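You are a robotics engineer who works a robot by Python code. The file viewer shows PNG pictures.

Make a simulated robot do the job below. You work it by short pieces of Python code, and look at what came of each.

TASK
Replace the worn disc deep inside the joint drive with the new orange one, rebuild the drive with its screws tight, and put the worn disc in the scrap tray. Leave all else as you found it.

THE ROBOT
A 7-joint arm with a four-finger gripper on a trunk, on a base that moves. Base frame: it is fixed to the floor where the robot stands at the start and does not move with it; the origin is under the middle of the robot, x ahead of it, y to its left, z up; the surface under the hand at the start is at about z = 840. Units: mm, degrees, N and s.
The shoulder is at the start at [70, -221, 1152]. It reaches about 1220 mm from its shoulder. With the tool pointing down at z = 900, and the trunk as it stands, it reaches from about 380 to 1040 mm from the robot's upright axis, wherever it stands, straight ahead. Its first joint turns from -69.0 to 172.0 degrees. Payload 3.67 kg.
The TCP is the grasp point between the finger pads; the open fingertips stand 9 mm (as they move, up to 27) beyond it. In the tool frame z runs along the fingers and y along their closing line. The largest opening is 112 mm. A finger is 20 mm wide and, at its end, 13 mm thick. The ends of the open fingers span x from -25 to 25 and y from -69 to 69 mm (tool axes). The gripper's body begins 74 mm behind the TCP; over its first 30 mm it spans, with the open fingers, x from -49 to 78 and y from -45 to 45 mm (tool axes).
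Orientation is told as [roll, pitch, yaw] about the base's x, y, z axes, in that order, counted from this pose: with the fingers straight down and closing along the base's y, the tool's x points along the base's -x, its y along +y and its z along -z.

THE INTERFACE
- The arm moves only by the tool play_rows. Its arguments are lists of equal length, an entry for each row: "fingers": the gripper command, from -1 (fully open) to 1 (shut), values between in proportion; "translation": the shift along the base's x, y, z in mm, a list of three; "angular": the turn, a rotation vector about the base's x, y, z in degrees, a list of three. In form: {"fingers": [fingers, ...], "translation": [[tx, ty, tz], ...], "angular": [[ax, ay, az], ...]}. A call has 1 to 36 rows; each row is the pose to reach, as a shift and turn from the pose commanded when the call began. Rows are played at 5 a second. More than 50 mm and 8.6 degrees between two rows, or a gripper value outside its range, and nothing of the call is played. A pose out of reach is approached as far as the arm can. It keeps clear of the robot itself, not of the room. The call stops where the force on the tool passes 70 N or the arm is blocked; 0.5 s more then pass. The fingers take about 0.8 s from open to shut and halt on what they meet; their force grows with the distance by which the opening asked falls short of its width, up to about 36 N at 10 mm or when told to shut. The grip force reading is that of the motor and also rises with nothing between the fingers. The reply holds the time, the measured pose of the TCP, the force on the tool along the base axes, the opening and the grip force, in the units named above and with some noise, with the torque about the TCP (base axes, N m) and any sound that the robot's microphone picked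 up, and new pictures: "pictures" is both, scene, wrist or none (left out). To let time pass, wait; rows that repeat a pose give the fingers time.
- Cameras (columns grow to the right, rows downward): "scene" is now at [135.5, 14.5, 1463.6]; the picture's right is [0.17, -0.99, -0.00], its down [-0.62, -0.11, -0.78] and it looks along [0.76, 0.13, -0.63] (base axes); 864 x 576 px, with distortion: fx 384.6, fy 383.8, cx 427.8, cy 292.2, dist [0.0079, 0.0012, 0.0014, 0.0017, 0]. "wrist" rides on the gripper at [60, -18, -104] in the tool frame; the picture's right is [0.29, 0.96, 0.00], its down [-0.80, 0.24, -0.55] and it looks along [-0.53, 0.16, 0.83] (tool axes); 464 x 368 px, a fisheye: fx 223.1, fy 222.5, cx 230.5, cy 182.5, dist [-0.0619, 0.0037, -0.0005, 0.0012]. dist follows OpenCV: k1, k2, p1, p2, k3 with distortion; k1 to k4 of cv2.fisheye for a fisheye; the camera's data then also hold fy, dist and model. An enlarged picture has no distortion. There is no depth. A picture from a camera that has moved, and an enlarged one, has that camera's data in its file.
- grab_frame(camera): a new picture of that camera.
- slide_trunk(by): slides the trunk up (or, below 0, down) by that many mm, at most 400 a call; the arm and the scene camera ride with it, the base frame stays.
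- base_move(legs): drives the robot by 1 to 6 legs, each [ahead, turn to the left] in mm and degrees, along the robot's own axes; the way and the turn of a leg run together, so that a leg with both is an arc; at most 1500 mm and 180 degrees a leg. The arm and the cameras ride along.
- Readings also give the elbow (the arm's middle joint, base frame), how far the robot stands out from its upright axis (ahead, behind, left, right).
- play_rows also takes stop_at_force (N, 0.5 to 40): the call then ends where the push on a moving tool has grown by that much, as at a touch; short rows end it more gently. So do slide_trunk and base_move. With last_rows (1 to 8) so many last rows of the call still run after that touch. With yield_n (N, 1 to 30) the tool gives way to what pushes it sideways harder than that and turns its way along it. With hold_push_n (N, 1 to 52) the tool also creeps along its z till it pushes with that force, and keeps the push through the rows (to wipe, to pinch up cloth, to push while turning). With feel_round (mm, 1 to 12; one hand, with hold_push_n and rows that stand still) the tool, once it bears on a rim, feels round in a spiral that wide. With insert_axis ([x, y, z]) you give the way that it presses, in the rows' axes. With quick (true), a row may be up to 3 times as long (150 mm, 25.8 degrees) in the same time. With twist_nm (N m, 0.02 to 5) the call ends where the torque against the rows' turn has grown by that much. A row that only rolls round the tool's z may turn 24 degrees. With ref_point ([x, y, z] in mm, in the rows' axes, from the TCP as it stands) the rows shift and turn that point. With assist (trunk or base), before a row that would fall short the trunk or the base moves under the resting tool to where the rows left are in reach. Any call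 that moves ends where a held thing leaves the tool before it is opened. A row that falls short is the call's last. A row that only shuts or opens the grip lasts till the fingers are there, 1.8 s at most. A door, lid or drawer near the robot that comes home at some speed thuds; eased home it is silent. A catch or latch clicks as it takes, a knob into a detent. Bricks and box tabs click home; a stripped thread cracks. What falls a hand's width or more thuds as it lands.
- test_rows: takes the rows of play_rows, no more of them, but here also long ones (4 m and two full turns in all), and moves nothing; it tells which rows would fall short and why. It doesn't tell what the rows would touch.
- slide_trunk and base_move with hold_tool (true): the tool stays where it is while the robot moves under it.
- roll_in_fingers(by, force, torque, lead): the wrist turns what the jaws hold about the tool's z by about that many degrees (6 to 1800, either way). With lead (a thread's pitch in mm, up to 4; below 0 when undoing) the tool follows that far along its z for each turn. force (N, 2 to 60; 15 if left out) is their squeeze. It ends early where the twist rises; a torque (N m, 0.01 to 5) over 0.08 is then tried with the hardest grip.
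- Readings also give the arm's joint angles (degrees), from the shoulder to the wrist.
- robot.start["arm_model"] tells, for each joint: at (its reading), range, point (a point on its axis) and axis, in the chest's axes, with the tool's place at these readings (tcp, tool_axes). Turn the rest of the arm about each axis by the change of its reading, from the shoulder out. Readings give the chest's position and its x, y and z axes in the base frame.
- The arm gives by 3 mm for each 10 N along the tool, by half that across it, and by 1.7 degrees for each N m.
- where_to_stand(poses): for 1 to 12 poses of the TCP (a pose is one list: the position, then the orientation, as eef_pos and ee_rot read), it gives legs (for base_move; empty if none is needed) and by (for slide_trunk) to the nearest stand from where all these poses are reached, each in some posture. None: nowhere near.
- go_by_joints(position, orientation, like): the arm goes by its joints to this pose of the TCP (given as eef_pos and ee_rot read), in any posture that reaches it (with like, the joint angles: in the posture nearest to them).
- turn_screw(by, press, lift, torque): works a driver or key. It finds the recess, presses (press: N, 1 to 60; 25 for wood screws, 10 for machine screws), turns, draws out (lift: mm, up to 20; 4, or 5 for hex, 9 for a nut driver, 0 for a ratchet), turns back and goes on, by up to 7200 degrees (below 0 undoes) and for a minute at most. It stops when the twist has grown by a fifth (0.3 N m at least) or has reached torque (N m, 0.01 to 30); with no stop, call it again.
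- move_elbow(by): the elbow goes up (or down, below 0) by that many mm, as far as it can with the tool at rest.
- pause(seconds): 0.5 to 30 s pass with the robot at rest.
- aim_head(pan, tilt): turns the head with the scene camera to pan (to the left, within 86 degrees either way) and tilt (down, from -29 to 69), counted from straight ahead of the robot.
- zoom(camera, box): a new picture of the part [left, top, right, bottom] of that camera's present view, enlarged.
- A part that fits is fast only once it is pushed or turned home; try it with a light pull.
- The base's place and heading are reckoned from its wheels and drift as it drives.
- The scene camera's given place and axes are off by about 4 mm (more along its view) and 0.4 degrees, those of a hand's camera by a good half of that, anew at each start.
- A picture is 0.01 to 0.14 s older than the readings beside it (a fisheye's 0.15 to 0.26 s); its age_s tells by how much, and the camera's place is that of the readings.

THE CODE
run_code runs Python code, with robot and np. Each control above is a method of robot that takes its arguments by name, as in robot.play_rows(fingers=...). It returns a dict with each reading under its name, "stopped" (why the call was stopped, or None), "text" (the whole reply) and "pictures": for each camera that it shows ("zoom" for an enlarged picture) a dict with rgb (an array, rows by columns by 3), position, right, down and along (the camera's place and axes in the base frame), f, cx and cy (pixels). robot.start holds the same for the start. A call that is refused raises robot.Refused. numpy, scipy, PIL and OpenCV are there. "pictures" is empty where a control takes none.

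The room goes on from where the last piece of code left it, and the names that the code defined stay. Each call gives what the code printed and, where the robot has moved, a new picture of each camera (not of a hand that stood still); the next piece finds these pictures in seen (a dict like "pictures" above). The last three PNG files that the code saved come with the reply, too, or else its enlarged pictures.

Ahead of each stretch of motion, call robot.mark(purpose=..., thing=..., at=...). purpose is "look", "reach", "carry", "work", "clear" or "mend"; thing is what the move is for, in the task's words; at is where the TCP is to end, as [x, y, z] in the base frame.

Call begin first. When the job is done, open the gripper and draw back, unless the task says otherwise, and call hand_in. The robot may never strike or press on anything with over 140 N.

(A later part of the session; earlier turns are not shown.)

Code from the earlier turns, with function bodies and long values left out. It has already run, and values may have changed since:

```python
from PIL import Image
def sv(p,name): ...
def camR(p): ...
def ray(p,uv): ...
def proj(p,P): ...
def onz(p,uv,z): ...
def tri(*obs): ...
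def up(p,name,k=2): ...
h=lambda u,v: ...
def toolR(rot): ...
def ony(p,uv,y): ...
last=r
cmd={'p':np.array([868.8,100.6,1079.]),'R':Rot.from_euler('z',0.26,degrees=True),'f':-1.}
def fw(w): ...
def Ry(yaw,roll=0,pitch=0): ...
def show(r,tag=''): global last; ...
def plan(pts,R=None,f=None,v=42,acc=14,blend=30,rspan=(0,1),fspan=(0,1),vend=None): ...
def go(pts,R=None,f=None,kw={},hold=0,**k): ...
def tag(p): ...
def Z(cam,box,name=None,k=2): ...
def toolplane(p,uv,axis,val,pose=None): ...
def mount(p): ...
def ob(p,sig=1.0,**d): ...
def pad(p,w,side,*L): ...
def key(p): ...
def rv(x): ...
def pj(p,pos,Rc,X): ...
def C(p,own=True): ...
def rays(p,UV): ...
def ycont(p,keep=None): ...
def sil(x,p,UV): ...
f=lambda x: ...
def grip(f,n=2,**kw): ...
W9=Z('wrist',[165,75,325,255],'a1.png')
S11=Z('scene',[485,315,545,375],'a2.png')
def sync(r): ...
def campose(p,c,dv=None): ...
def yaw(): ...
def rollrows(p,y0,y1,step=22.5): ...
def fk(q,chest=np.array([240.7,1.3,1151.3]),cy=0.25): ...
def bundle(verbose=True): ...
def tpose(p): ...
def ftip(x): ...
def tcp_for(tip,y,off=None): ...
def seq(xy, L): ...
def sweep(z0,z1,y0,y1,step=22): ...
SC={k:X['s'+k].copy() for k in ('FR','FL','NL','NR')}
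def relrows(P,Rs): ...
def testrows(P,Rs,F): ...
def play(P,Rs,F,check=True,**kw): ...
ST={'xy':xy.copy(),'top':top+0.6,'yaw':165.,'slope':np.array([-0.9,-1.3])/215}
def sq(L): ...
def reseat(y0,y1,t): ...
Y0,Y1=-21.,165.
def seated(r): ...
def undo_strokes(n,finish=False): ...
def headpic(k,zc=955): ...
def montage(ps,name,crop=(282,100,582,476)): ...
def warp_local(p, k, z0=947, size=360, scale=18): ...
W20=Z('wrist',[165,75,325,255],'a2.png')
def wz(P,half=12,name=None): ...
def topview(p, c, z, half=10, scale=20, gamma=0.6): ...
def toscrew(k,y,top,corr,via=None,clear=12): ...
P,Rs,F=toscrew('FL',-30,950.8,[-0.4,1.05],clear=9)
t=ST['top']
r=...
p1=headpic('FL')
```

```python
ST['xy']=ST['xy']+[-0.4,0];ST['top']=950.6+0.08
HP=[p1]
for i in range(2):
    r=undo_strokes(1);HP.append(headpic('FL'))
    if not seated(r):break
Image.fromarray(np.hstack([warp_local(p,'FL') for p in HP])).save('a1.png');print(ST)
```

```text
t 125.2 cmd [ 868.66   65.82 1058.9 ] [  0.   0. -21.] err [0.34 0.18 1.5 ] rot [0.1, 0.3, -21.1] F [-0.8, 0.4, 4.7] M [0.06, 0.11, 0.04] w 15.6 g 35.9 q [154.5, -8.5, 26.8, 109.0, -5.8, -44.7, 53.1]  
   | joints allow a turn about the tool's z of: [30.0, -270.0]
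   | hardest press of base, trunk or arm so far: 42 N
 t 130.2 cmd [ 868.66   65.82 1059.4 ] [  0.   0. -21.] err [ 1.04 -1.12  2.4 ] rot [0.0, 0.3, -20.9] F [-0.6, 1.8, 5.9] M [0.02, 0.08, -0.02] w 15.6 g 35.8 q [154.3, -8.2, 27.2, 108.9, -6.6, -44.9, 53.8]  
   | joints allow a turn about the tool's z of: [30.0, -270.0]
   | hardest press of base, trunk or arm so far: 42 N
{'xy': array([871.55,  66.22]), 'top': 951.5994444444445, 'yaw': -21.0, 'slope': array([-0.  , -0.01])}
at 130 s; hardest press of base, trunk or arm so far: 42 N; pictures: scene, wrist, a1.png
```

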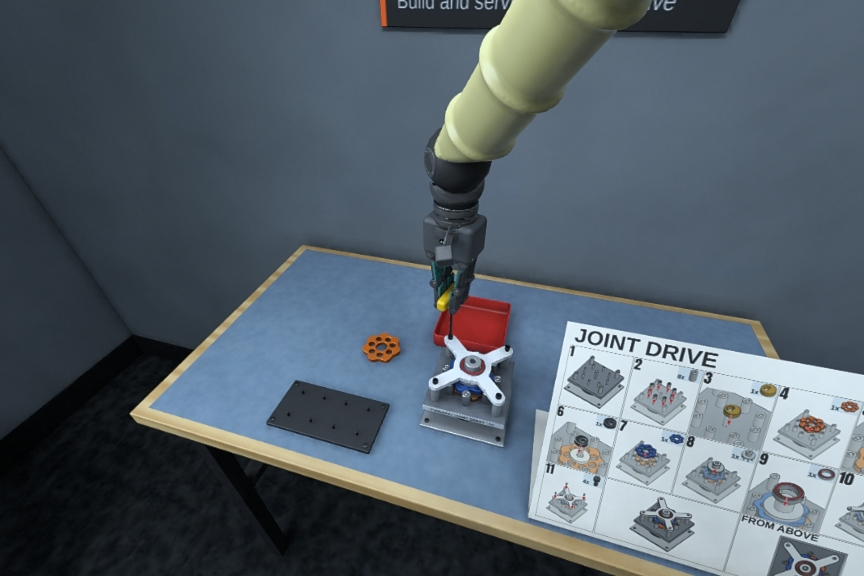

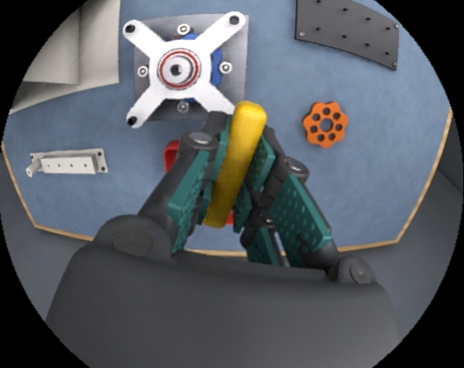

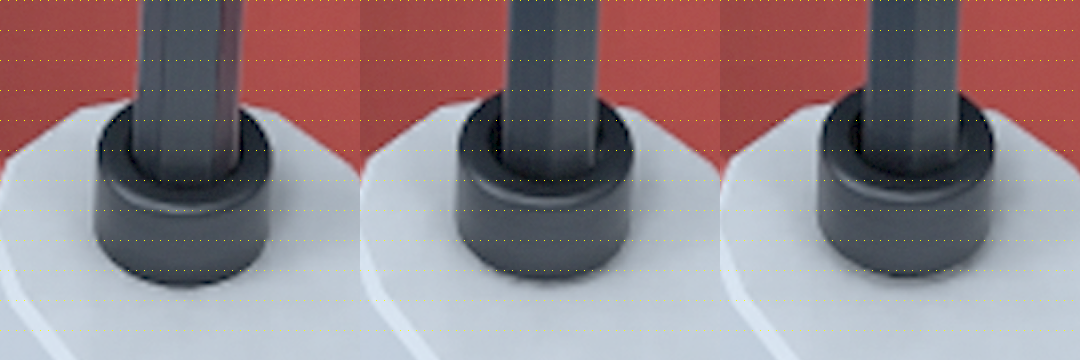

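```python
ST['xy']=ST['xy']+[-0.2,0.1];ST['top']+=0.2
HP=[]
for i in range(7):
    r=undo_strokes(1,finish=(i==6));HP.append(headpic('FL'))
    if not seated(r):break
Image.fromarray(np.hstack([warp_local(p,'FL')[:,60:300] for p in HP])).save('a1.png');print(ST)
```

```text
t 135.2 cmd [ 868.46   65.92 1060.1 ] [  0.   0. -21.] err [ 0.34 -0.82  0.9 ] rot [0.5, -0.5, -21.2] F [-0.1, 1.0, 4.2] M [0.08, -0.04, 0.02] w 15.6 g 35.7 q [154.6, -8.0, 27.4, 109.4, -7.1, -44.2, 54.4]  
   | joints allow a turn about the tool's z of: [30.0, -270.0]
   | hardest press of base, trunk or arm so far: 42 N
 t 139.9 cmd [ 868.46   65.92 1060.6 ] [  0.   0. -21.] err [-0.26  0.08  0.9 ] rot [0.3, 0.2, -21.1] F [0.4, 0.8, 7.0] M [0.02, 0.08, -0.03] w 15.6 g 35.9 q [154.2, -7.4, 27.6, 109.1, -7.6, -44.9, 54.8]  
   | joints allow a turn about the tool's z of: [30.0, -270.0]
   | hardest press of base, trunk or arm so far: 42 N
 t 144.7 cmd [ 868.46   65.92 1061.1 ] [  0.   0. -21.] err [0.14 0.28 0.9 ] rot [0.1, 0.2, -21.0] F [-1.8, -0.1, 5.6] M [0.04, 0.12, 0.02] w 15.6 g 35.9 q [153.9, -7.1, 27.9, 108.9, -8.4, -45.2, 55.3]  
   | joints allow a turn about the tool's z of: [30.0, -270.0]
   | hardest press of base, trunk or arm so far: 42 N
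 t 149.6 cmd [ 868.46   65.92 1061.6 ] [  0.   0. -21.] err [-0.46 -0.22  1.5 ] rot [0.1, -0.4, -21.0] F [0.3, -0.2, 3.5] M [-0.02, -0.07, -0.03] w 15.6 g 36.0 q [154.3, -7.3, 28.0, 109.2, -8.7, -44.8, 55.8]  
   | joints allow a turn about the tool's z of: [40.0, -270.0]
   | hardest press of base, trunk or arm so far: 42 N
 t 154.6 cmd [ 868.46   65.92 1062.1 ] [  0.   0. -21.] err [ 0.54 -0.32  2.2 ] rot [0.2, 0.0, -21.2] F [-0.8, 0.8, 6.2] M [0.05, 0.14, -0.01] w 15.6 g 36.1 q [154.0, -7.0, 28.1, 109.0, -8.8, -45.2, 55.8]  
   | joints allow a turn about the tool's z of: [40.0, -270.0]
   | hardest press of base, trunk or arm so far: 42 N
 t 159.7 cmd [ 868.46   65.92 1062.6 ] [  0.   0. -21.] err [ 0.54 -0.42  2.2 ] rot [0.0, 0.3, -21.0] F [-0.8, -1.0, 5.9] M [-0.01, 0.09, 0.0] w 15.6 g 35.7 q [153.6, -6.3, 28.7, 108.8, -10.1, -45.6, 56.8]  
   | joints allow a turn about the tool's z of: [40.0, -270.0]
   | hardest press of base, trunk or arm so far: 42 N
 t 162.2 cmd [ 873.17   65.53 1071.3 ] [  0.   0. 165.] err [ 1.63 -0.83 -1.2 ] rot [0.2, -0.1, 165.0] F [-0.6, 0.6, -0.7] M [0.02, 0.01, 0.01] w 15.6 g 35.8 q [128.6, 19.3, 61.6, 108.0, -57.4, -68.9, -91.7]  
   | joints allow a turn about the tool's z of: [230.0, -90.0]
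   | hardest press of base, trunk or arm so far: 42 N
{'xy': array([871.35,  66.32]), 'top': 955.2994444444446, 'yaw': 165.0, 'slope': array([-0.  , -0.01])}
at 162 s; hardest press of base, trunk or arm so far: 42 N; pictures: scene, wrist, a1.png
```

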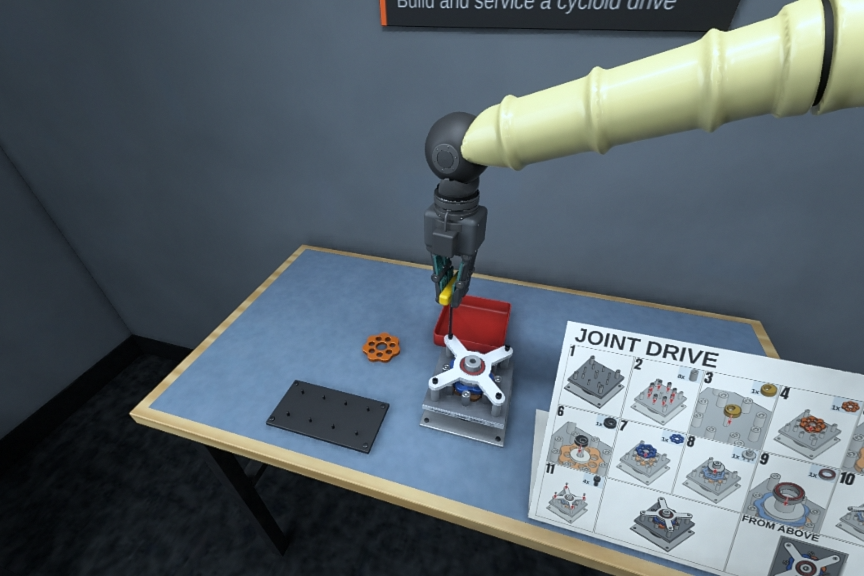

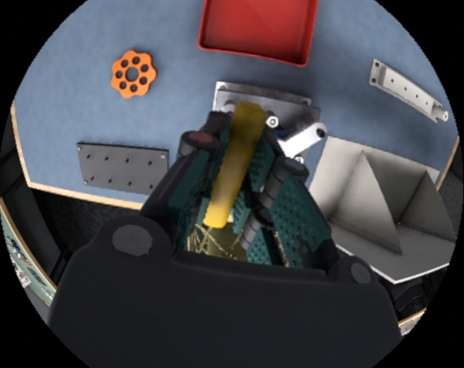

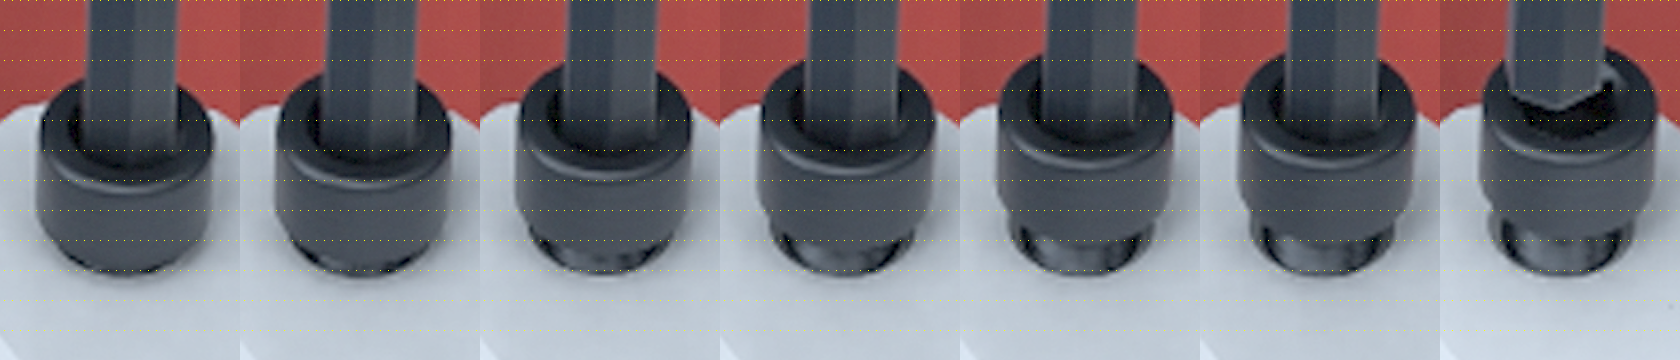

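```python
pw=wz(SC['FR'],14,'a1.png');ps=headpic('FR')
Image.fromarray(np.hstack([warp_local(p,'FR') for p in [S11,ps]]+[warp_local(HP[-1],'FL')])).save('a2.png')
```

```text
at 162 s; hardest press of base, trunk or arm so far: 42 N; pictures: a1.png, a2.png
```

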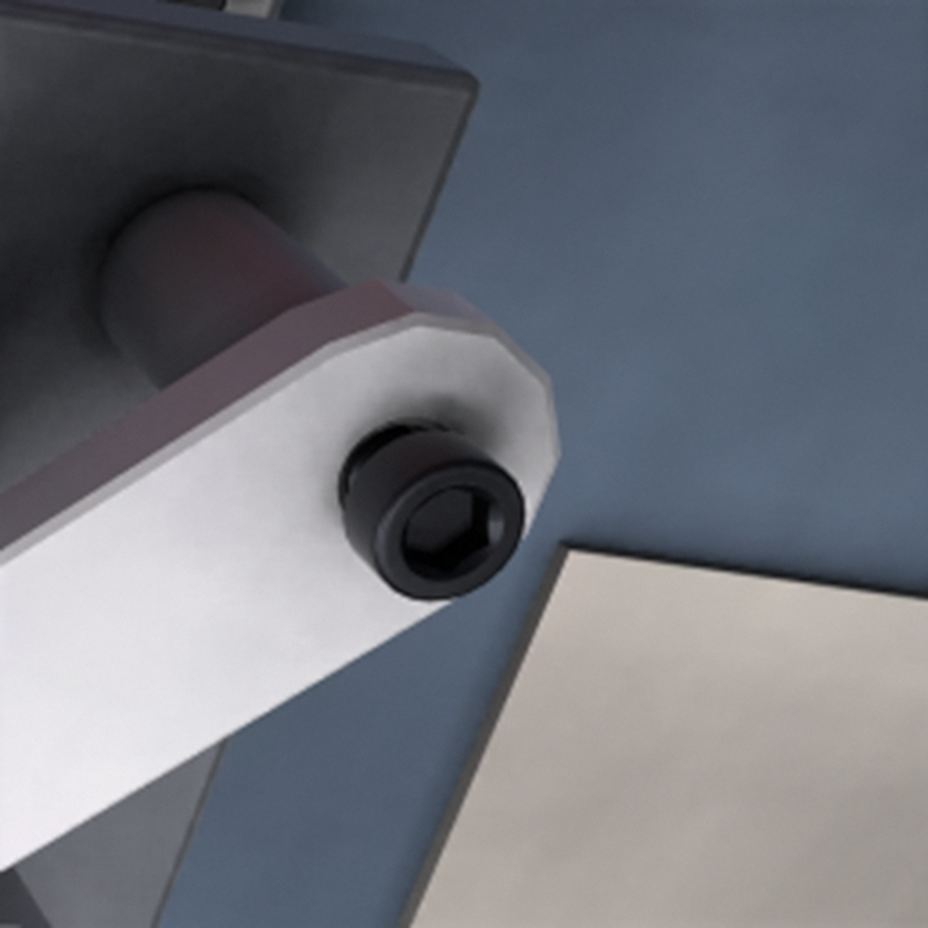

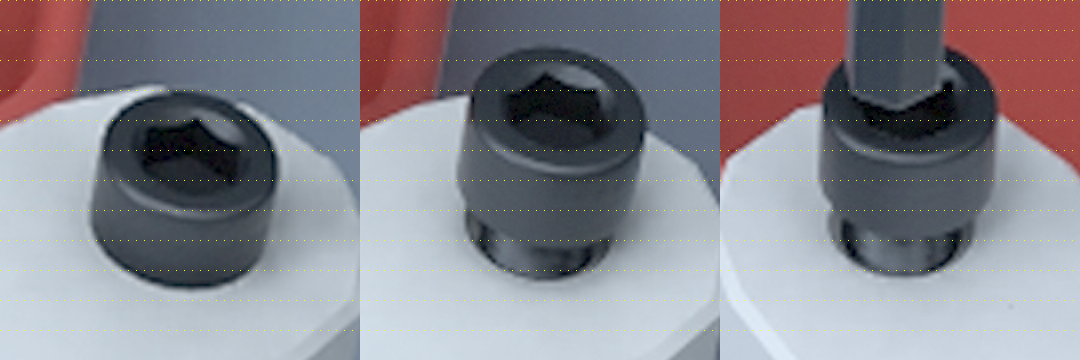

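```python
t=ST['top']
r=play(*sq(sweep(t+4,t+2,Y1,Y0)+[(t+0.5,Y0),(t-2,Y0),(t-4.2,Y0)]));ST['yaw']=Y0
HP=[HP[-1],headpic('FL')]
if seated(r):
    r=undo_strokes(1);HP.append(headpic('FL'))
Image.fromarray(np.hstack([warp_local(p,'FL')[:,60:300] for p in HP])).save('a1.png');print(ST)
```

```text
t 165.1 cmd [ 868.46   65.92 1063.1 ] [  0.   0. -21.] err [-0.36 -0.92  0.4 ] rot [0.1, -0.1, -20.9] F [-0.6, 0.3, 2.5] M [0.04, 0.04, 0.03] w 15.6 g 35.4 q [153.8, -6.4, 28.7, 109.0, -10.2, -45.3, 57.0]  
   | joints allow a turn about the tool's z of: [40.0, -270.0]
   | hardest press of base, trunk or arm so far: 42 N
 t 169.9 cmd [ 868.46   65.92 1063.6 ] [  0.   0. -21.] err [ 1.64 -1.02  0.  ] rot [-0.1, -0.1, -20.8] F [0.1, 0.7, 1.8] M [-0.01, 0.03, -0.05] w 15.6 g 35.2 q [153.4, -5.9, 29.2, 108.8, -11.3, -45.7, 57.8]  
   | joints allow a turn about the tool's z of: [40.0, -270.0]
   | hardest press of base, trunk or arm so far: 42 N
{'xy': array([871.35,  66.32]), 'top': 955.7994444444446, 'yaw': -21.0, 'slope': array([-0.  , -0.01])}
at 170 s; hardest press of base, trunk or arm so far: 42 N; pictures: scene, wrist, a1.png
```

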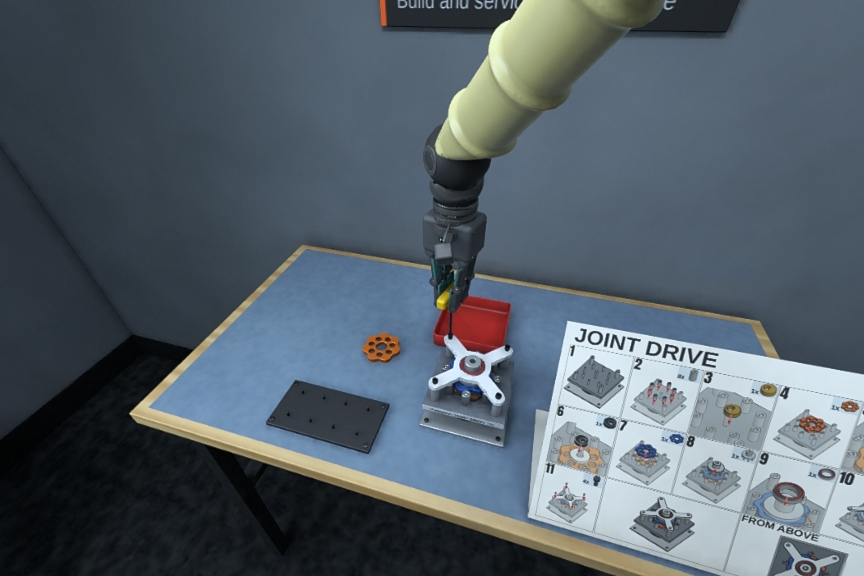

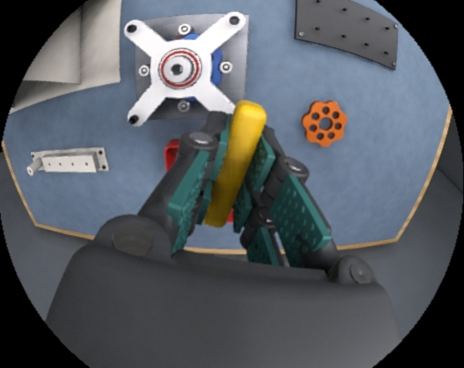

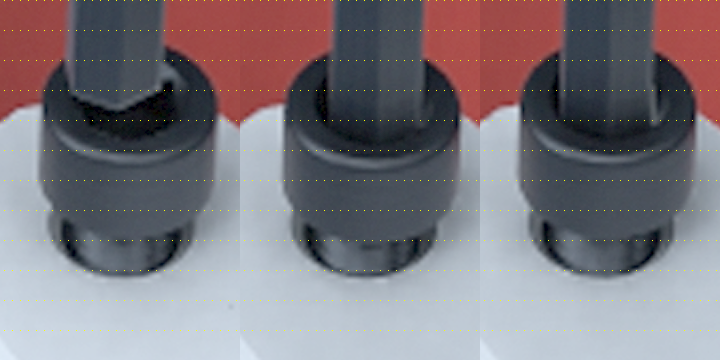

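```python
P,Rs,F=toscrew('NL',-30,950.8,[-1.0,1.15],clear=15)
r=play(P,Rs,F)
p1=headpic('NL')
Image.fromarray(warp_local(p1,'NL')).save('a1.png')
```

```text
t 172.1 cmd [ 765.19   77.94 1064.3 ] [  0.   0. -30.] err [-0.19  1.16  0.5 ] rot [-0.1, 0.0, -29.9] F [-0.1, -0.6, -0.2] M [0.04, 0.03, -0.01] w 15.6 g 36.4 q [162.2, -8.1, 33.2, 120.5, -5.0, -40.5, 67.9]  
   | joints allow a turn about the tool's z of: [30.0, -300.0]
   | hardest press of base, trunk or arm so far: 42 N
at 172 s; hardest press of base, trunk or arm so far: 42 N; pictures: scene, wrist, a1.png
```

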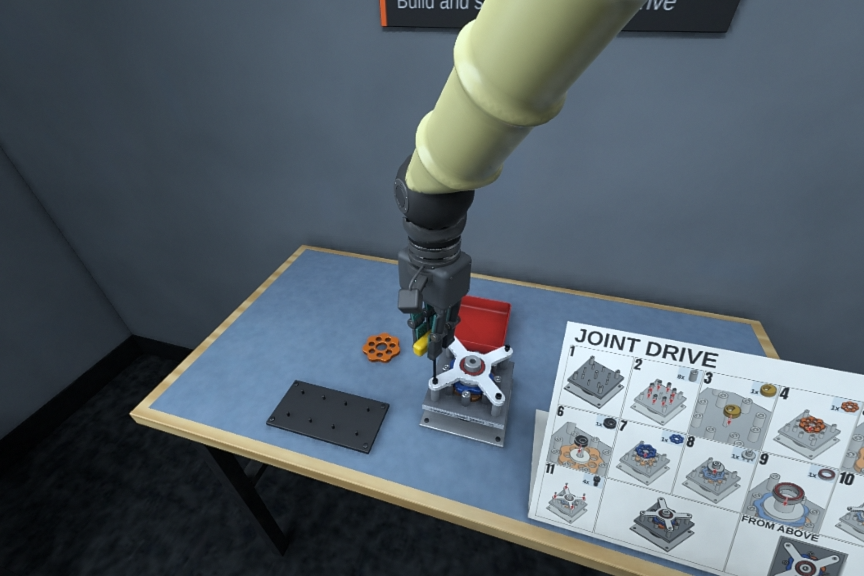

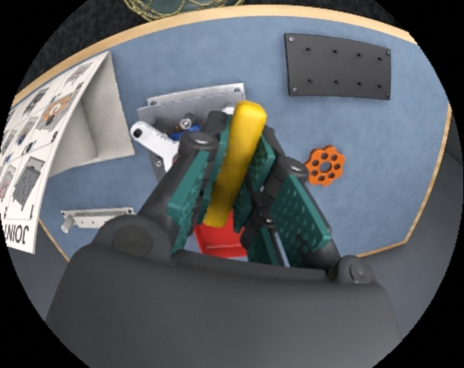

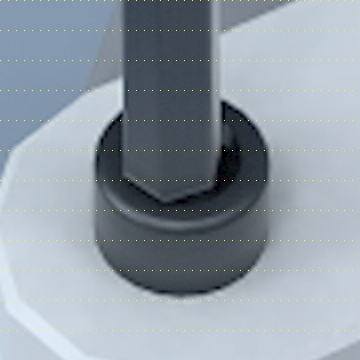

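```python
def undo_screw(k,n=9):
    t=ST['top'];y=ST['yaw']
    r=play(*sq([(t+0.5,y),(t-2,y),(t-4.4,y)]))
    if not seated(r): print('NOT SEATED');return r
    HP=[]
    for i in range(n):
        t=ST['top'];L=[]
        if i==0:
            L=[(t-4.6,y+6),(t-4.6,y+14),(t-4.6,y+26)]+sweep(t-4.5,t-3.7,y+26,Y1);ST['top']=t=t+(Y1-y-6)/360
            r=play(*sq(L+reseat(Y1,Y0,t)));ST['yaw']=Y0
        else: r=undo_strokes(1,finish=(i==n-1))
        HP.append(headpic(k))
        if not seated(r):break
    Image.fromarray(np.hstack([warp_local(p,k)[:,80:280] for p in HP])).save('a1.png');print(ST)
    return r
ST['xy']=ST['xy']+[0.6,-0.6];ST['top']=950.9
r=undo_screw('NL')
```

```text
t 173.0 cmd [ 765.79   77.34 1058.5 ] [  0.   0. -30.] err [1.51 0.56 1.9 ] rot [0.0, 0.0, -29.9] F [-0.4, 1.2, 6.1] M [0.09, 0.03, 0.01] w 15.6 g 35.4 q [161.8, -8.2, 33.0, 120.6, -5.0, -40.0, 67.7]  
   | joints allow a turn about the tool's z of: [30.0, -300.0]
   | hardest press of base, trunk or arm so far: 42 N
 t 178.5 cmd [ 765.75   76.85 1059.22] [  0.   0. -21.] err [-0.35  0.35  1.78] rot [0.4, 0.4, -21.1] F [-1.7, 2.2, 4.6] M [0.27, 0.1, 0.03] w 15.6 g 36.3 q [160.6, -5.9, 34.2, 120.7, -8.7, -40.1, 62.1]  
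   | joints allow a turn about the tool's z of: [40.0, -290.0]
   | hardest press of base, trunk or arm so far: 42 N
 t 183.3 cmd [ 765.75   76.85 1059.72] [  0.   0. -21.] err [0.45 0.55 1.88] rot [0.0, 0.3, -21.0] F [-1.7, 1.6, 5.6] M [0.09, 0.13, -0.01] w 15.6 g 35.5 q [160.5, -5.9, 34.5, 120.6, -9.4, -40.5, 62.9]  
   | joints allow a turn about the tool's z of: [40.0, -290.0]
   | hardest press of base, trunk or arm so far: 42 N
 t 188.3 cmd [ 765.75   76.85 1060.22] [  0.   0. -21.] err [1.15 0.25 2.38] rot [0.0, 0.2, -21.2] F [-1.7, -0.7, 11.1] M [0.04, 0.12, 0.02] w 15.6 g 36.0 q [160.5, -5.6, 34.7, 120.4, -10.0, -40.9, 63.4]  
   | joints allow a turn about the tool's z of: [40.0, -290.0]
   | hardest press of base, trunk or arm so far: 42 N
NOT SEATED
{'xy': array([768.64,  77.25]), 'top': 952.425, 'yaw': -21.0, 'slope': array([-0.  , -0.01])}
at 188 s; hardest press of base, trunk or arm so far: 42 N; pictures: scene, wrist, a1.png
```

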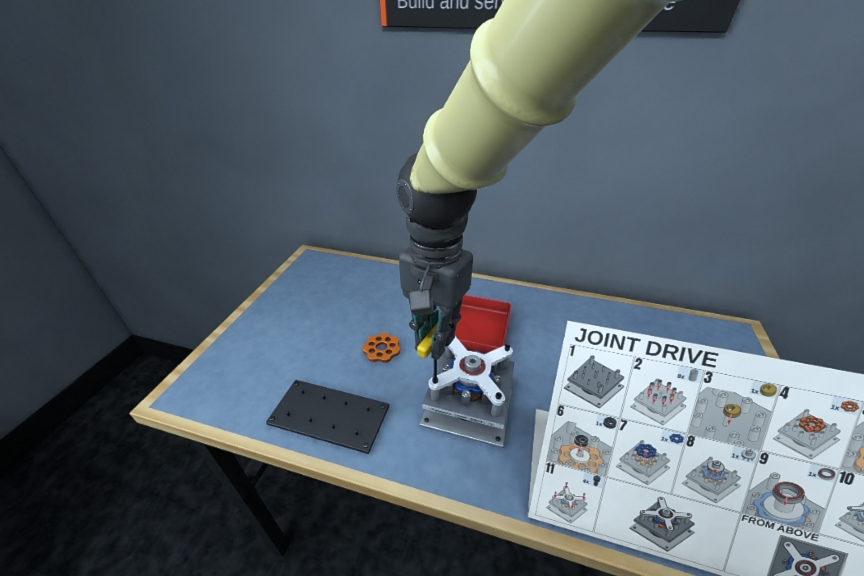

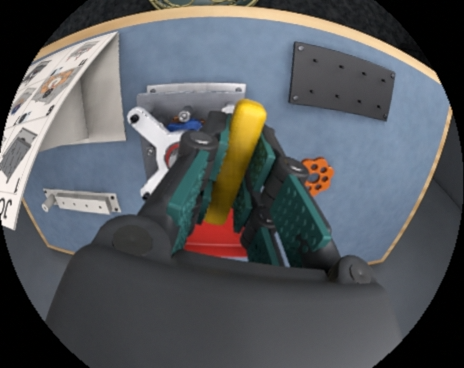

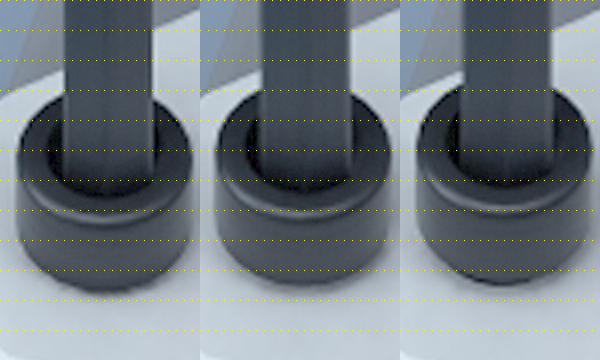

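```python
def nudge():
    t=ST['top'];y=ST['yaw'];d=ST.get('dir',1)
    for j in range(3):
        r=play(*sq([(t-4.2,y+8*d),(t-4.2,y+16*d)]));y=ST['yaw']=y+16*d
        if seated(r): return r
    return r
def undo_more(k,n,HP=None):
    HP=HP or []
    for i in range(n):
        if not seated(last):
            if not seated(nudge()): print('STUCK');break
        r=undo_strokes(1,finish=(i==n-1));HP.append(headpic(k))
    Image.fromarray(np.hstack([warp_local(p,k)[:,80:280] for p in HP])).save('a1.png');print(ST)
ST['xy']=ST['xy']+[-0.5,0.3];ST['top']+=0.2
undo_more('NL',6,[p1])
```

```text
t 189.2 cmd [ 765.35   76.3  1060.42] [ 0.  0. -5.] err [1.35 0.3  2.28] rot [0.0, 0.0, -5.5] F [0.7, -0.4, 8.2] M [-0.05, -0.04, 0.01] w 15.6 g 36.6 q [158.6, -2.8, 36.8, 120.5, -15.8, -41.7, 53.2]  
   | joints allow a turn about the tool's z of: [60.0, -270.0]
   | hardest press of base, trunk or arm so far: 42 N
 t 193.9 cmd [ 765.25   77.15 1060.88] [  0.   0. -21.] err [ 1.25 -0.85  5.42] rot [0.5, -0.1, -21.3] F [-1.3, 1.0, 15.9] M [0.03, 0.12, 0.03] w 15.6 g 35.5 q [160.9, -5.4, 34.8, 120.7, -9.9, -40.6, 63.7]  
   | joints allow a turn about the tool's z of: [40.0, -290.0]
   | hardest press of base, trunk or arm so far: 42 N
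NOT SEATED
 t 194.7 cmd [ 765.35   76.3  1060.88] [ 0.  0. -5.] err [ 0.95 -0.4   5.32] rot [0.1, -0.3, -5.6] F [0.0, -0.4, 12.8] M [0.04, 0.04, 0.0] w 15.6 g 35.9 q [158.4, -2.1, 37.4, 120.7, -17.4, -41.7, 54.8]  
   | joints allow a turn about the tool's z of: [60.0, -270.0]
   | hardest press of base, trunk or arm so far: 42 N
 t 195.5 cmd [ 765.66   75.52 1060.88] [ 0.  0. 11.] err [1.14 0.28 6.12] rot [0.0, -0.2, 10.7] F [0.6, 0.7, 16.7] M [0.03, -0.03, -0.02] w 15.6 g 35.6 q [156.1, 0.7, 39.7, 120.6, -23.2, -43.3, 43.8]  
   | joints allow a turn about the tool's z of: [70.0, -250.0]
   | hardest press of base, trunk or arm so far: 42 N
 t 196.3 cmd [ 766.13   74.88 1060.88] [ 0.  0. 27.] err [1.17 0.52 6.12] rot [-0.3, 0.0, 26.7] F [-0.8, -0.7, 16.4] M [-0.07, 0.07, -0.04] w 15.6 g 36.3 q [153.8, 3.3, 42.0, 120.5, -28.5, -45.1, 32.6]  
   | joints allow a turn about the tool's z of: [90.0, -240.0]
   | hardest press of base, trunk or arm so far: 42 N
STUCK
{'xy': array([768.14,  77.55]), 'top': 953.0805555555555, 'yaw': 27.0, 'slope': array([-0.  , -0.01])}
at 196 s; hardest press of base, trunk or arm so far: 42 N; pictures: scene, wrist, a1.png
```

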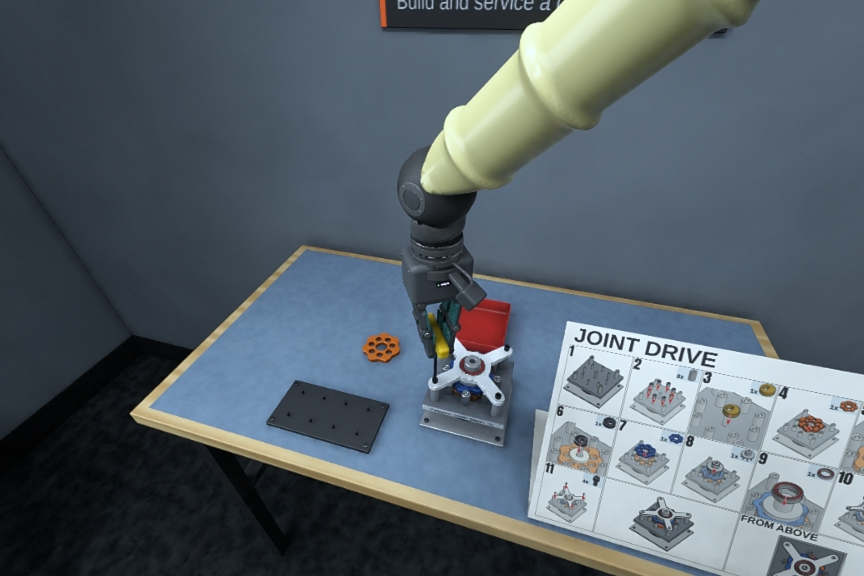

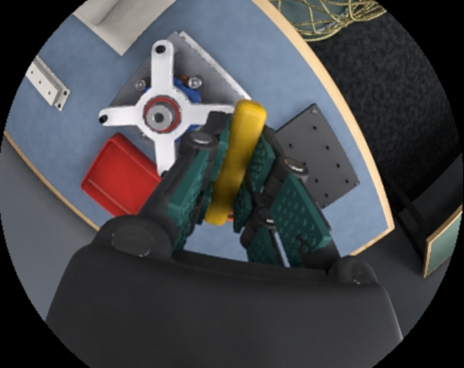

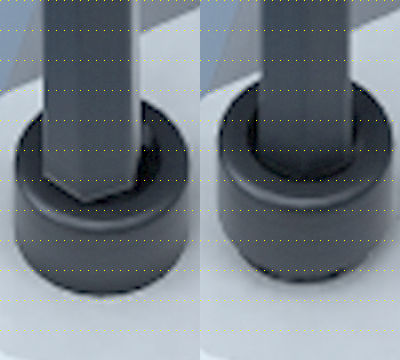

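```python
p0=headpic('NL')
t=ST['top']
r=play(*sq([(t+2,27),(t+9,27)]))
p1=headpic('NL')
a=topview(C(p1),SC['NL'],955,gamma=0.45);a[200,::4]=(255,255,0);a[::4,200]=(255,255,0)
Image.fromarray(np.hstack([warp_local(p0,'NL',size=400),warp_local(p1,'NL',size=400),a])).save('a1.png')
```

```text
t 197.2 cmd [ 766.13   74.88 1074.08] [ 0.  0. 27.] err [ 0.17  0.22 -0.68] rot [-0.2, 0.1, 26.9] F [0.4, 0.7, -0.7] M [-0.03, 0.0, 0.0] w 15.6 g 35.3 q [154.2, 3.8, 42.2, 120.3, -28.2, -46.0, 32.0]  
   | joints allow a turn about the tool's z of: [90.0, -240.0]
   | hardest press of base, trunk or arm so far: 42 N
at 197 s; hardest press of base, trunk or arm so far: 42 N; pictures: scene, wrist, a1.png
```

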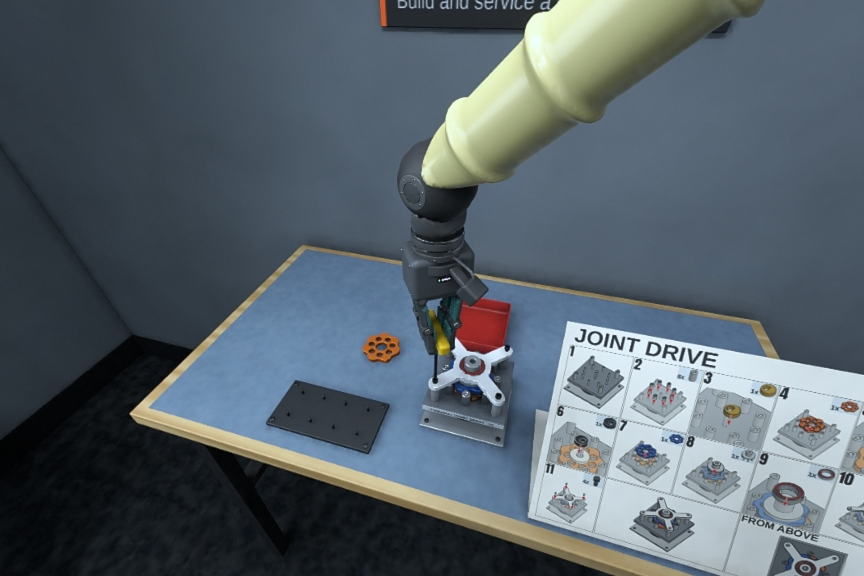

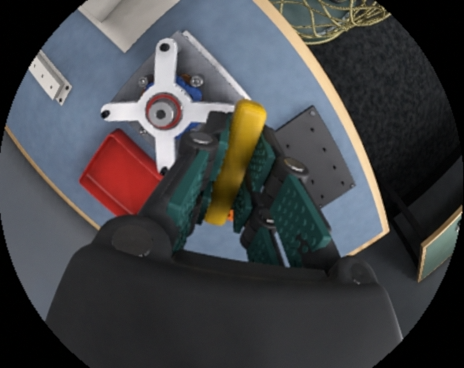

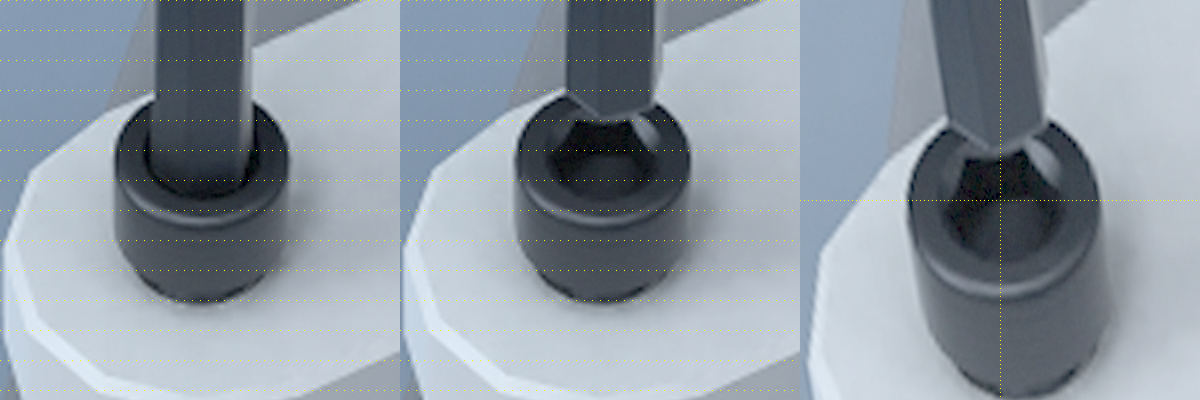

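```python
def reseat(y0,y1,t):
    return [(t+0.5,y0),(t+4,y0)]+sweep(t+4,t+3,y0,y1)+[(t+1,y1),(t-2,y1),(t-4.2,y1)]
ST['top']=t=953.8;ST['xy']=ST['xy']+[-0.1,0.2]
r=play(*sq([(t+6,14),(t+3,1),(t+1,1),(t-2,1),(t-4.2,1)]));ST['yaw']=1
def undo_more(k,n,HP=None):
    HP=HP or []
    for i in range(n):
        if not seated(last): print('STUCK');break
        r=undo_strokes(1,finish=(i==n-1));HP.append(headpic(k))
    if HP: Image.fromarray(np.hstack([warp_local(p,k)[:,80:280] for p in HP])).save('a1.png')
    print(ST)
undo_more('NL',5,[p1])
```

```text
Traceback (most recent call last):
  File "code57", line 5, in <module>
    r=play(*sq([(t+6,14),(t+3,1),(t+1,1),(t-2,1),(t-4.2,1)]));ST['yaw']=1
  File "code37", line 17, in play
    r=robot.play_rows(fingers=[float(f) for f in F],translation=tr,angular=an,**kw)
Refused: row 1 steps farther than a row can; nothing moved
at 197 s; hardest press of base, trunk or arm so far: 42 N; pictures: scene, wrist
```

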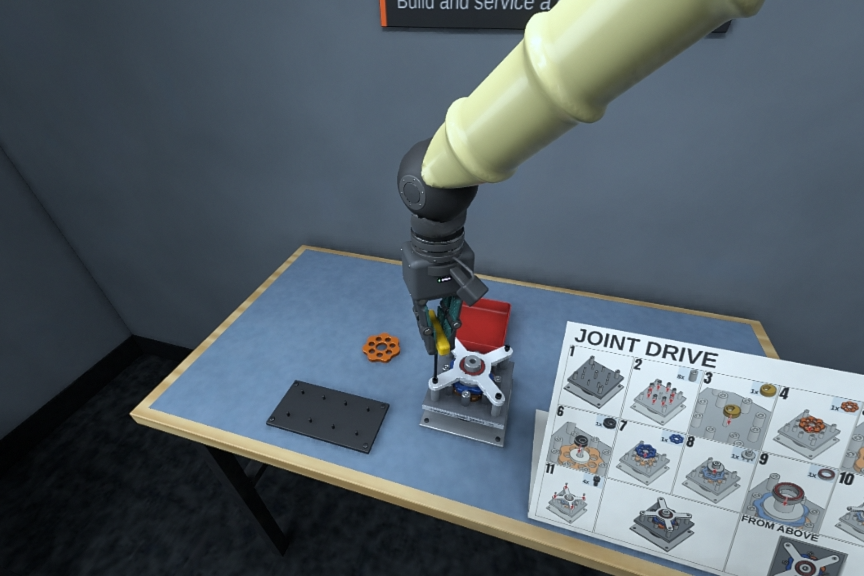

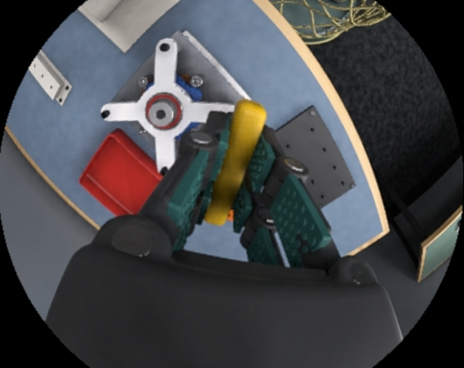

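```python
r=play(*sq([(t+7,19),(t+5.5,11),(t+3.5,3),(t+1,1),(t-2,1),(t-4.2,1)]));ST['yaw']=1
def undo_more(k,n,HP=None):
    HP=HP or []
    for i in range(n):
        if not seated(last): print('STUCK');break
        r=undo_strokes(1,finish=(i==n-1));HP.append(headpic(k))
    if HP: Image.fromarray(np.hstack([warp_local(p,k)[:,80:280] for p in HP])).save('a1.png')
    print(ST)
undo_more('NL',5,[p1])
```

```text
t 198.5 cmd [ 765.34   76.19 1061.6 ] [0. 0. 1.] err [0.56 1.11 2.2 ] rot [0.2, 0.2, 1.1] F [-1.2, -1.0, 10.6] M [-0.05, 0.1, 0.01] w 15.6 g 35.8 q [157.3, -1.0, 38.0, 120.5, -19.1, -42.3, 49.6]  
   | joints allow a turn about the tool's z of: [60.0, -260.0]
   | hardest press of base, trunk or arm so far: 42 N
STUCK
{'xy': array([768.04,  77.75]), 'top': 953.8, 'yaw': 1, 'slope': array([-0.  , -0.01])}
at 199 s; hardest press of base, trunk or arm so far: 42 N; pictures: scene, wrist, a1.png
```

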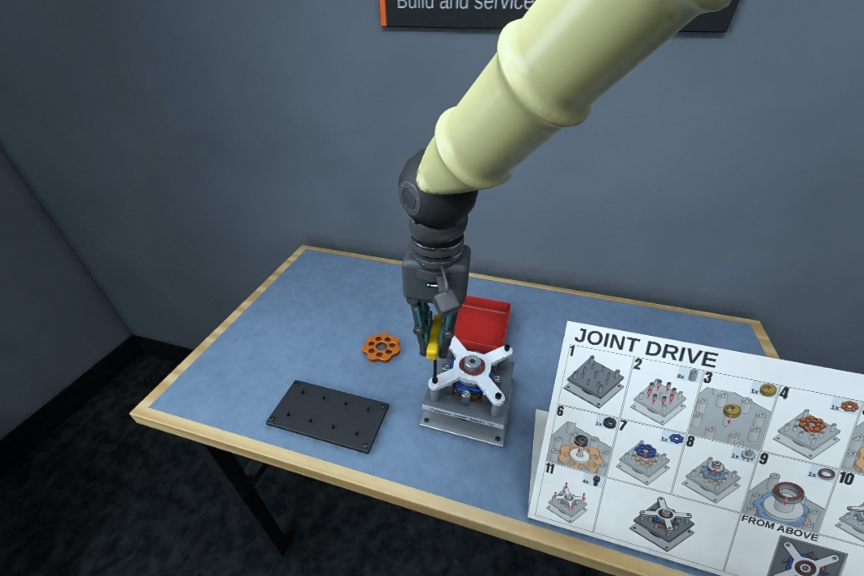

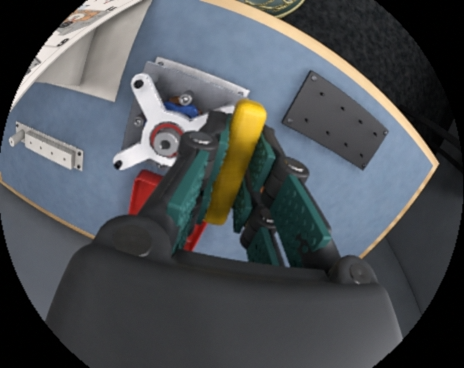

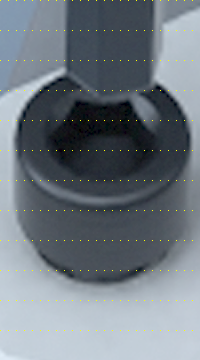

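```python
W21=Z('wrist',[165,75,325,255],'a2.png')
def edges(p):
    im=p['rgb'].astype(float);return (im[...,0]-im[...,2])/(im.sum(2)+30)
a=np.dstack([edges(W9),edges(W20),edges(W21)]);a=np.clip(a*600,0,255).astype(np.uint8)
Image.fromarray(a).resize((928,928),Image.LANCZOS).save('a1.png')
p1=headpic('NL');Image.fromarray(warp_local(p1,'NL')).save('a3.png')
```

```text
at 199 s; hardest press of base, trunk or arm so far: 42 N; pictures: a2.png, a1.png, a3.png
```

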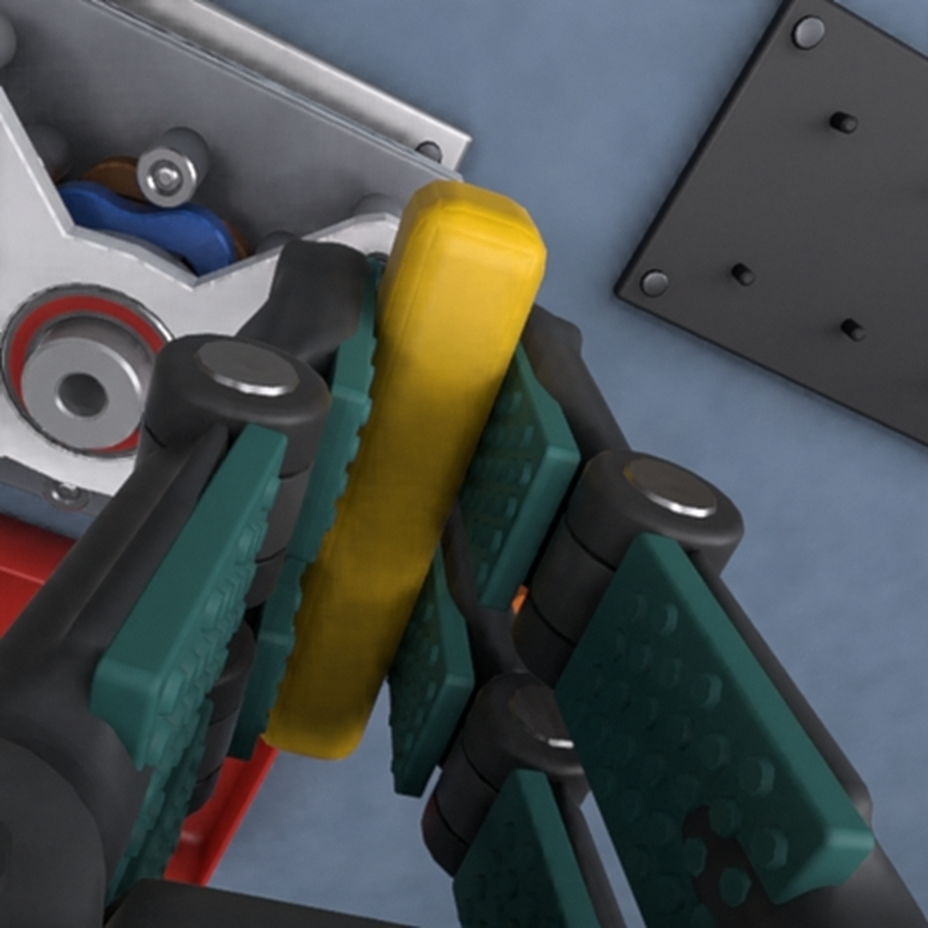

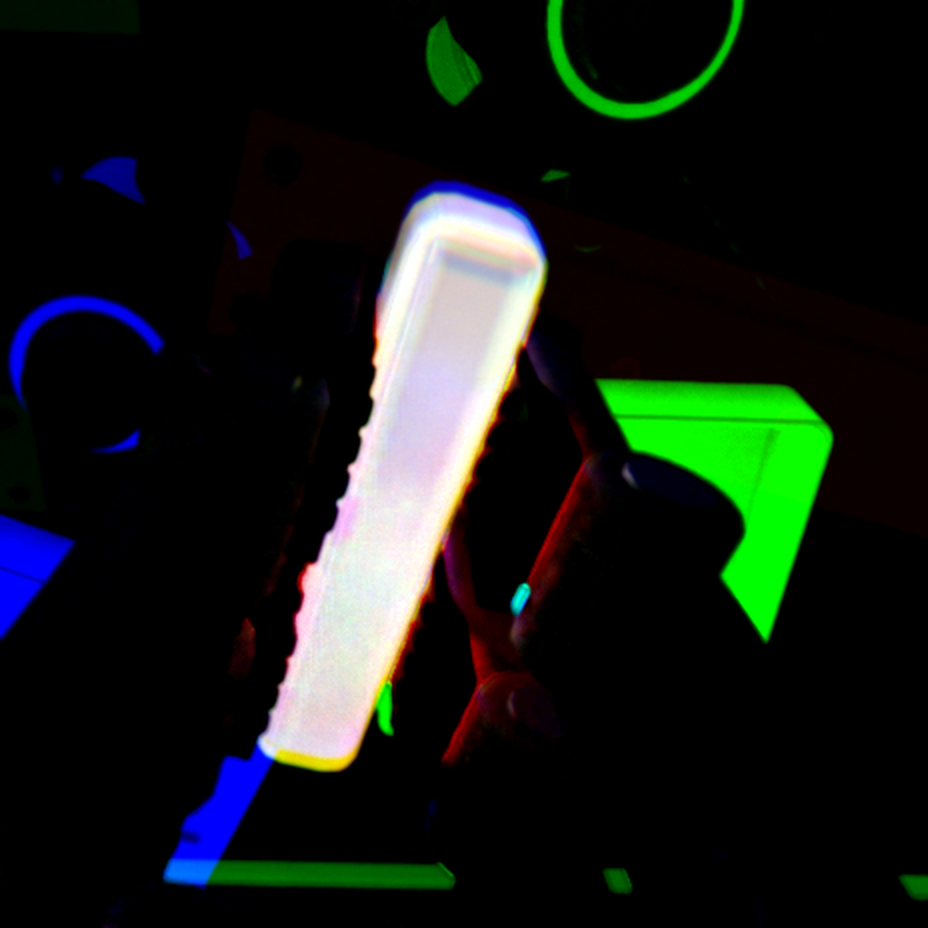

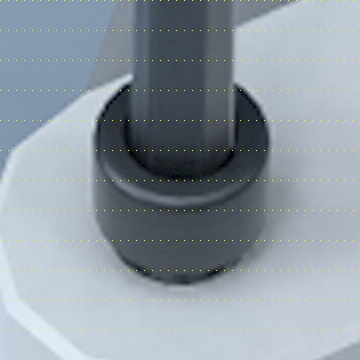

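```python
TIPO=np.array([-2.5,1.2,114.3]);ST['top']=953.3;ST['xy']=ST['xy']+[-0.3,-0.2]
def seated(r): return r['contact_force'][2]<11 and r['elbow'][2]>1400
def adapt(r):
    ST['top']+=0.5*(r['contact_force'][2]-4.5)/3.3
    M=r['moment'];ST['xy']=ST['xy']+0.25*0.5*np.array([-M[1],M[0]])/0.114
def keyslip():
    p=Z('wrist',[165,75,325,255]);e=edges(p);im=p['rgb'].astype(float)
    y=(im[...,1]-im[...,2])/(im.sum(2)+30)
    a=y[:,225:240].mean(1);b=y[:,150:162].mean(1)
    return round(float(70+np.argmax(a[70:]>0.12))*2),round(float(400-np.argmax(b[400::-1]>0.07))*2)
def undo_more(k,n,HP=None):
    HP=HP or []
    for i in range(n):
        if not seated(last): print('STUCK');break
        r=undo_strokes(1,finish=(i==n-1));HP.append(headpic(k));print(keyslip())
        if i<n-1 and seated(r): adapt(r)
    if HP: Image.fromarray(np.hstack([warp_local(p,k)[:,80:280] for p in HP])).save('a1.png')
    print(ST)
print(keyslip())
undo_more('NL',5,[p1])
```

```text
(184, 756)
Traceback (most recent call last):
  File "code60", line 21, in <module>
    undo_more('NL',5,[p1])
    ~~~~~~~~~^^^^^^^^^^^^^
  File "code60", line 16, in undo_more
    r=undo_strokes(1,finish=(i==n-1));HP.append(headpic(k));print(keyslip())
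  File "code41", line 15, in undo_strokes
    r=play(*sq(L+reseat(Y1,Y0,t)));ST['yaw']=Y0
  File "code37", line 17, in play
    r=robot.play_rows(fingers=[float(f) for f in F],translation=tr,angular=an,**kw)
Refused: row 1 steps farther than a row can; nothing moved
at 199 s; hardest press of base, trunk or arm so far: 42 N; pictures: scene, wrist, 303_zoom.png
```

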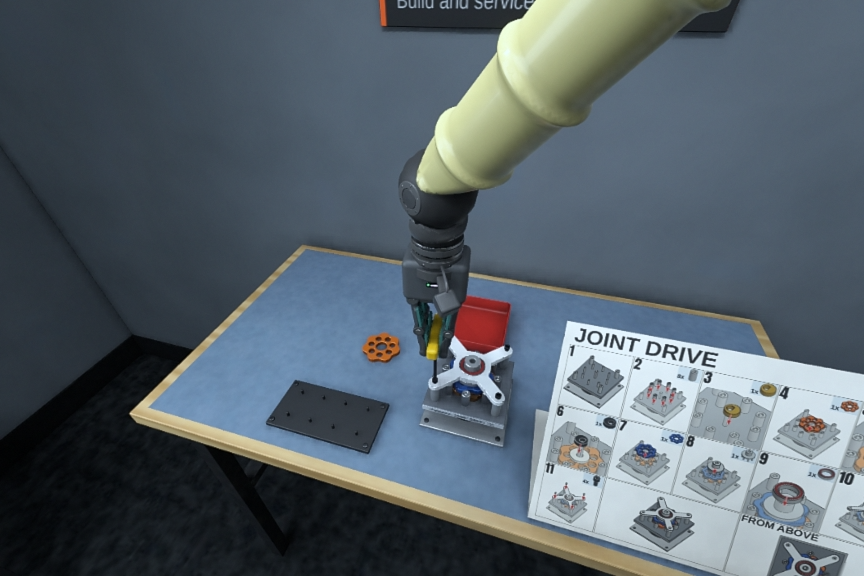

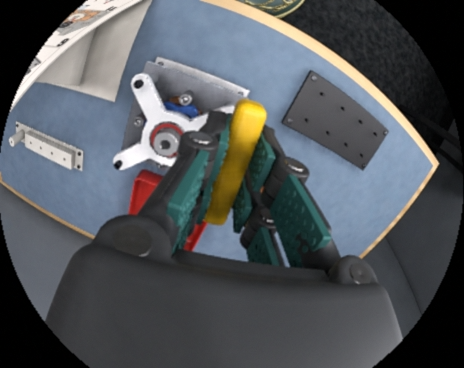

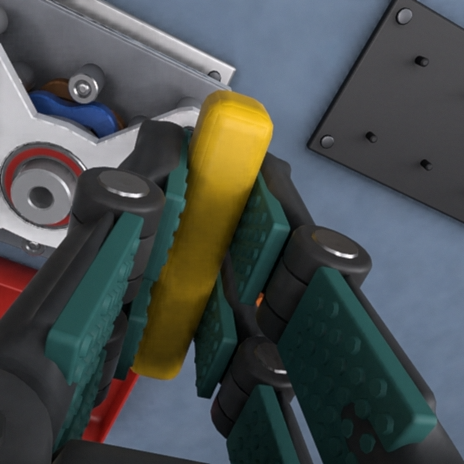

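```python
ST['top']=953.3
def undo_strokes(n,finish=False):
    for i in range(n):
        t=ST['top'];y=ST['yaw'];L=[(t-4.2,y+8)]+sweep(t-4.2,t-3.7,y+8,Y1,23);t=t+(Y1-y-6)/360
        if finish and i==n-1:
            r=play(*sq(L+[(t+0.5,Y1),(t+4,Y1)]));ST['yaw']=Y1;ST['top']=t;return r
        r=play(*sq(L+reseat(Y1,Y0,t)));ST['yaw']=Y0;ST['top']=t
        if not seated(r): print('NOT SEATED');return r
    return r
undo_more('NL',5,[p1])
```

```text
t 203.2 cmd [ 764.85   77.15 1063.84] [  0.   0. -21.] err [-0.75 -0.45 -0.34] rot [0.4, 0.0, -21.1] F [0.5, -0.4, 1.4] M [0.06, -0.06, -0.02] w 15.6 g 35.9 q [160.4, -4.8, 35.2, 120.8, -11.0, -40.5, 64.5]  
   | joints allow a turn about the tool's z of: [40.0, -290.0]
   | hardest press of base, trunk or arm so far: 42 N
(184, 758)
 t 207.9 cmd [ 764.92   77.21 1063.87] [  0.   0. -21.] err [ 0.68 -0.01  0.73] rot [0.4, -0.1, -21.1] F [0.9, 0.7, 5.2] M [0.03, -0.1, -0.01] w 15.6 g 35.5 q [160.3, -4.7, 35.3, 120.8, -11.5, -40.5, 64.9]  
   | joints allow a turn about the tool's z of: [40.0, -290.0]
   | hardest press of base, trunk or arm so far: 42 N
(182, 758)
 t 212.7 cmd [ 765.03   77.25 1064.48] [  0.   0. -21.] err [1.07 0.75 1.22] rot [0.1, 0.1, -21.0] F [-0.9, 0.6, 4.0] M [0.02, 0.08, 0.01] w 15.6 g 35.6 q [160.2, -4.8, 35.4, 120.5, -11.6, -41.2, 65.0]  
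   | joints allow a turn about the tool's z of: [40.0, -290.0]
   | hardest press of base, trunk or arm so far: 42 N
(182, 758)
 t 217.6 cmd [ 764.94   77.27 1064.9 ] [  0.   0. -21.] err [ 1.36 -0.27  1.7 ] rot [0.0, 0.1, -21.0] F [0.0, 0.0, 4.3] M [-0.08, -0.06, 0.04] w 15.6 g 36.2 q [160.1, -4.6, 35.6, 120.4, -12.1, -41.4, 65.5]  
   | joints allow a turn about the tool's z of: [50.0, -290.0]
   | hardest press of base, trunk or arm so far: 42 N
(182, 756)
 t 220.2 cmd [ 769.72   76.79 1073.57] [  0.   0. 165.] err [ 0.88 -1.69  0.03] rot [0.0, -0.2, 164.8] F [0.6, 0.4, -0.4] M [0.0, 0.06, 0.0] w 15.6 g 36.1 q [130.1, 20.7, 67.0, 119.8, -58.7, -67.9, -79.5]  
   | joints allow a turn about the tool's z of: [240.0, -100.0]
   | hardest press of base, trunk or arm so far: 42 N
(198, 800)
{'xy': array([767.89,  77.58]), 'top': 955.2691919191918, 'yaw': 165.0, 'slope': array([-0.  , -0.01])}
at 220 s; hardest press of base, trunk or arm so far: 42 N; pictures: scene, wrist, a1.png
```

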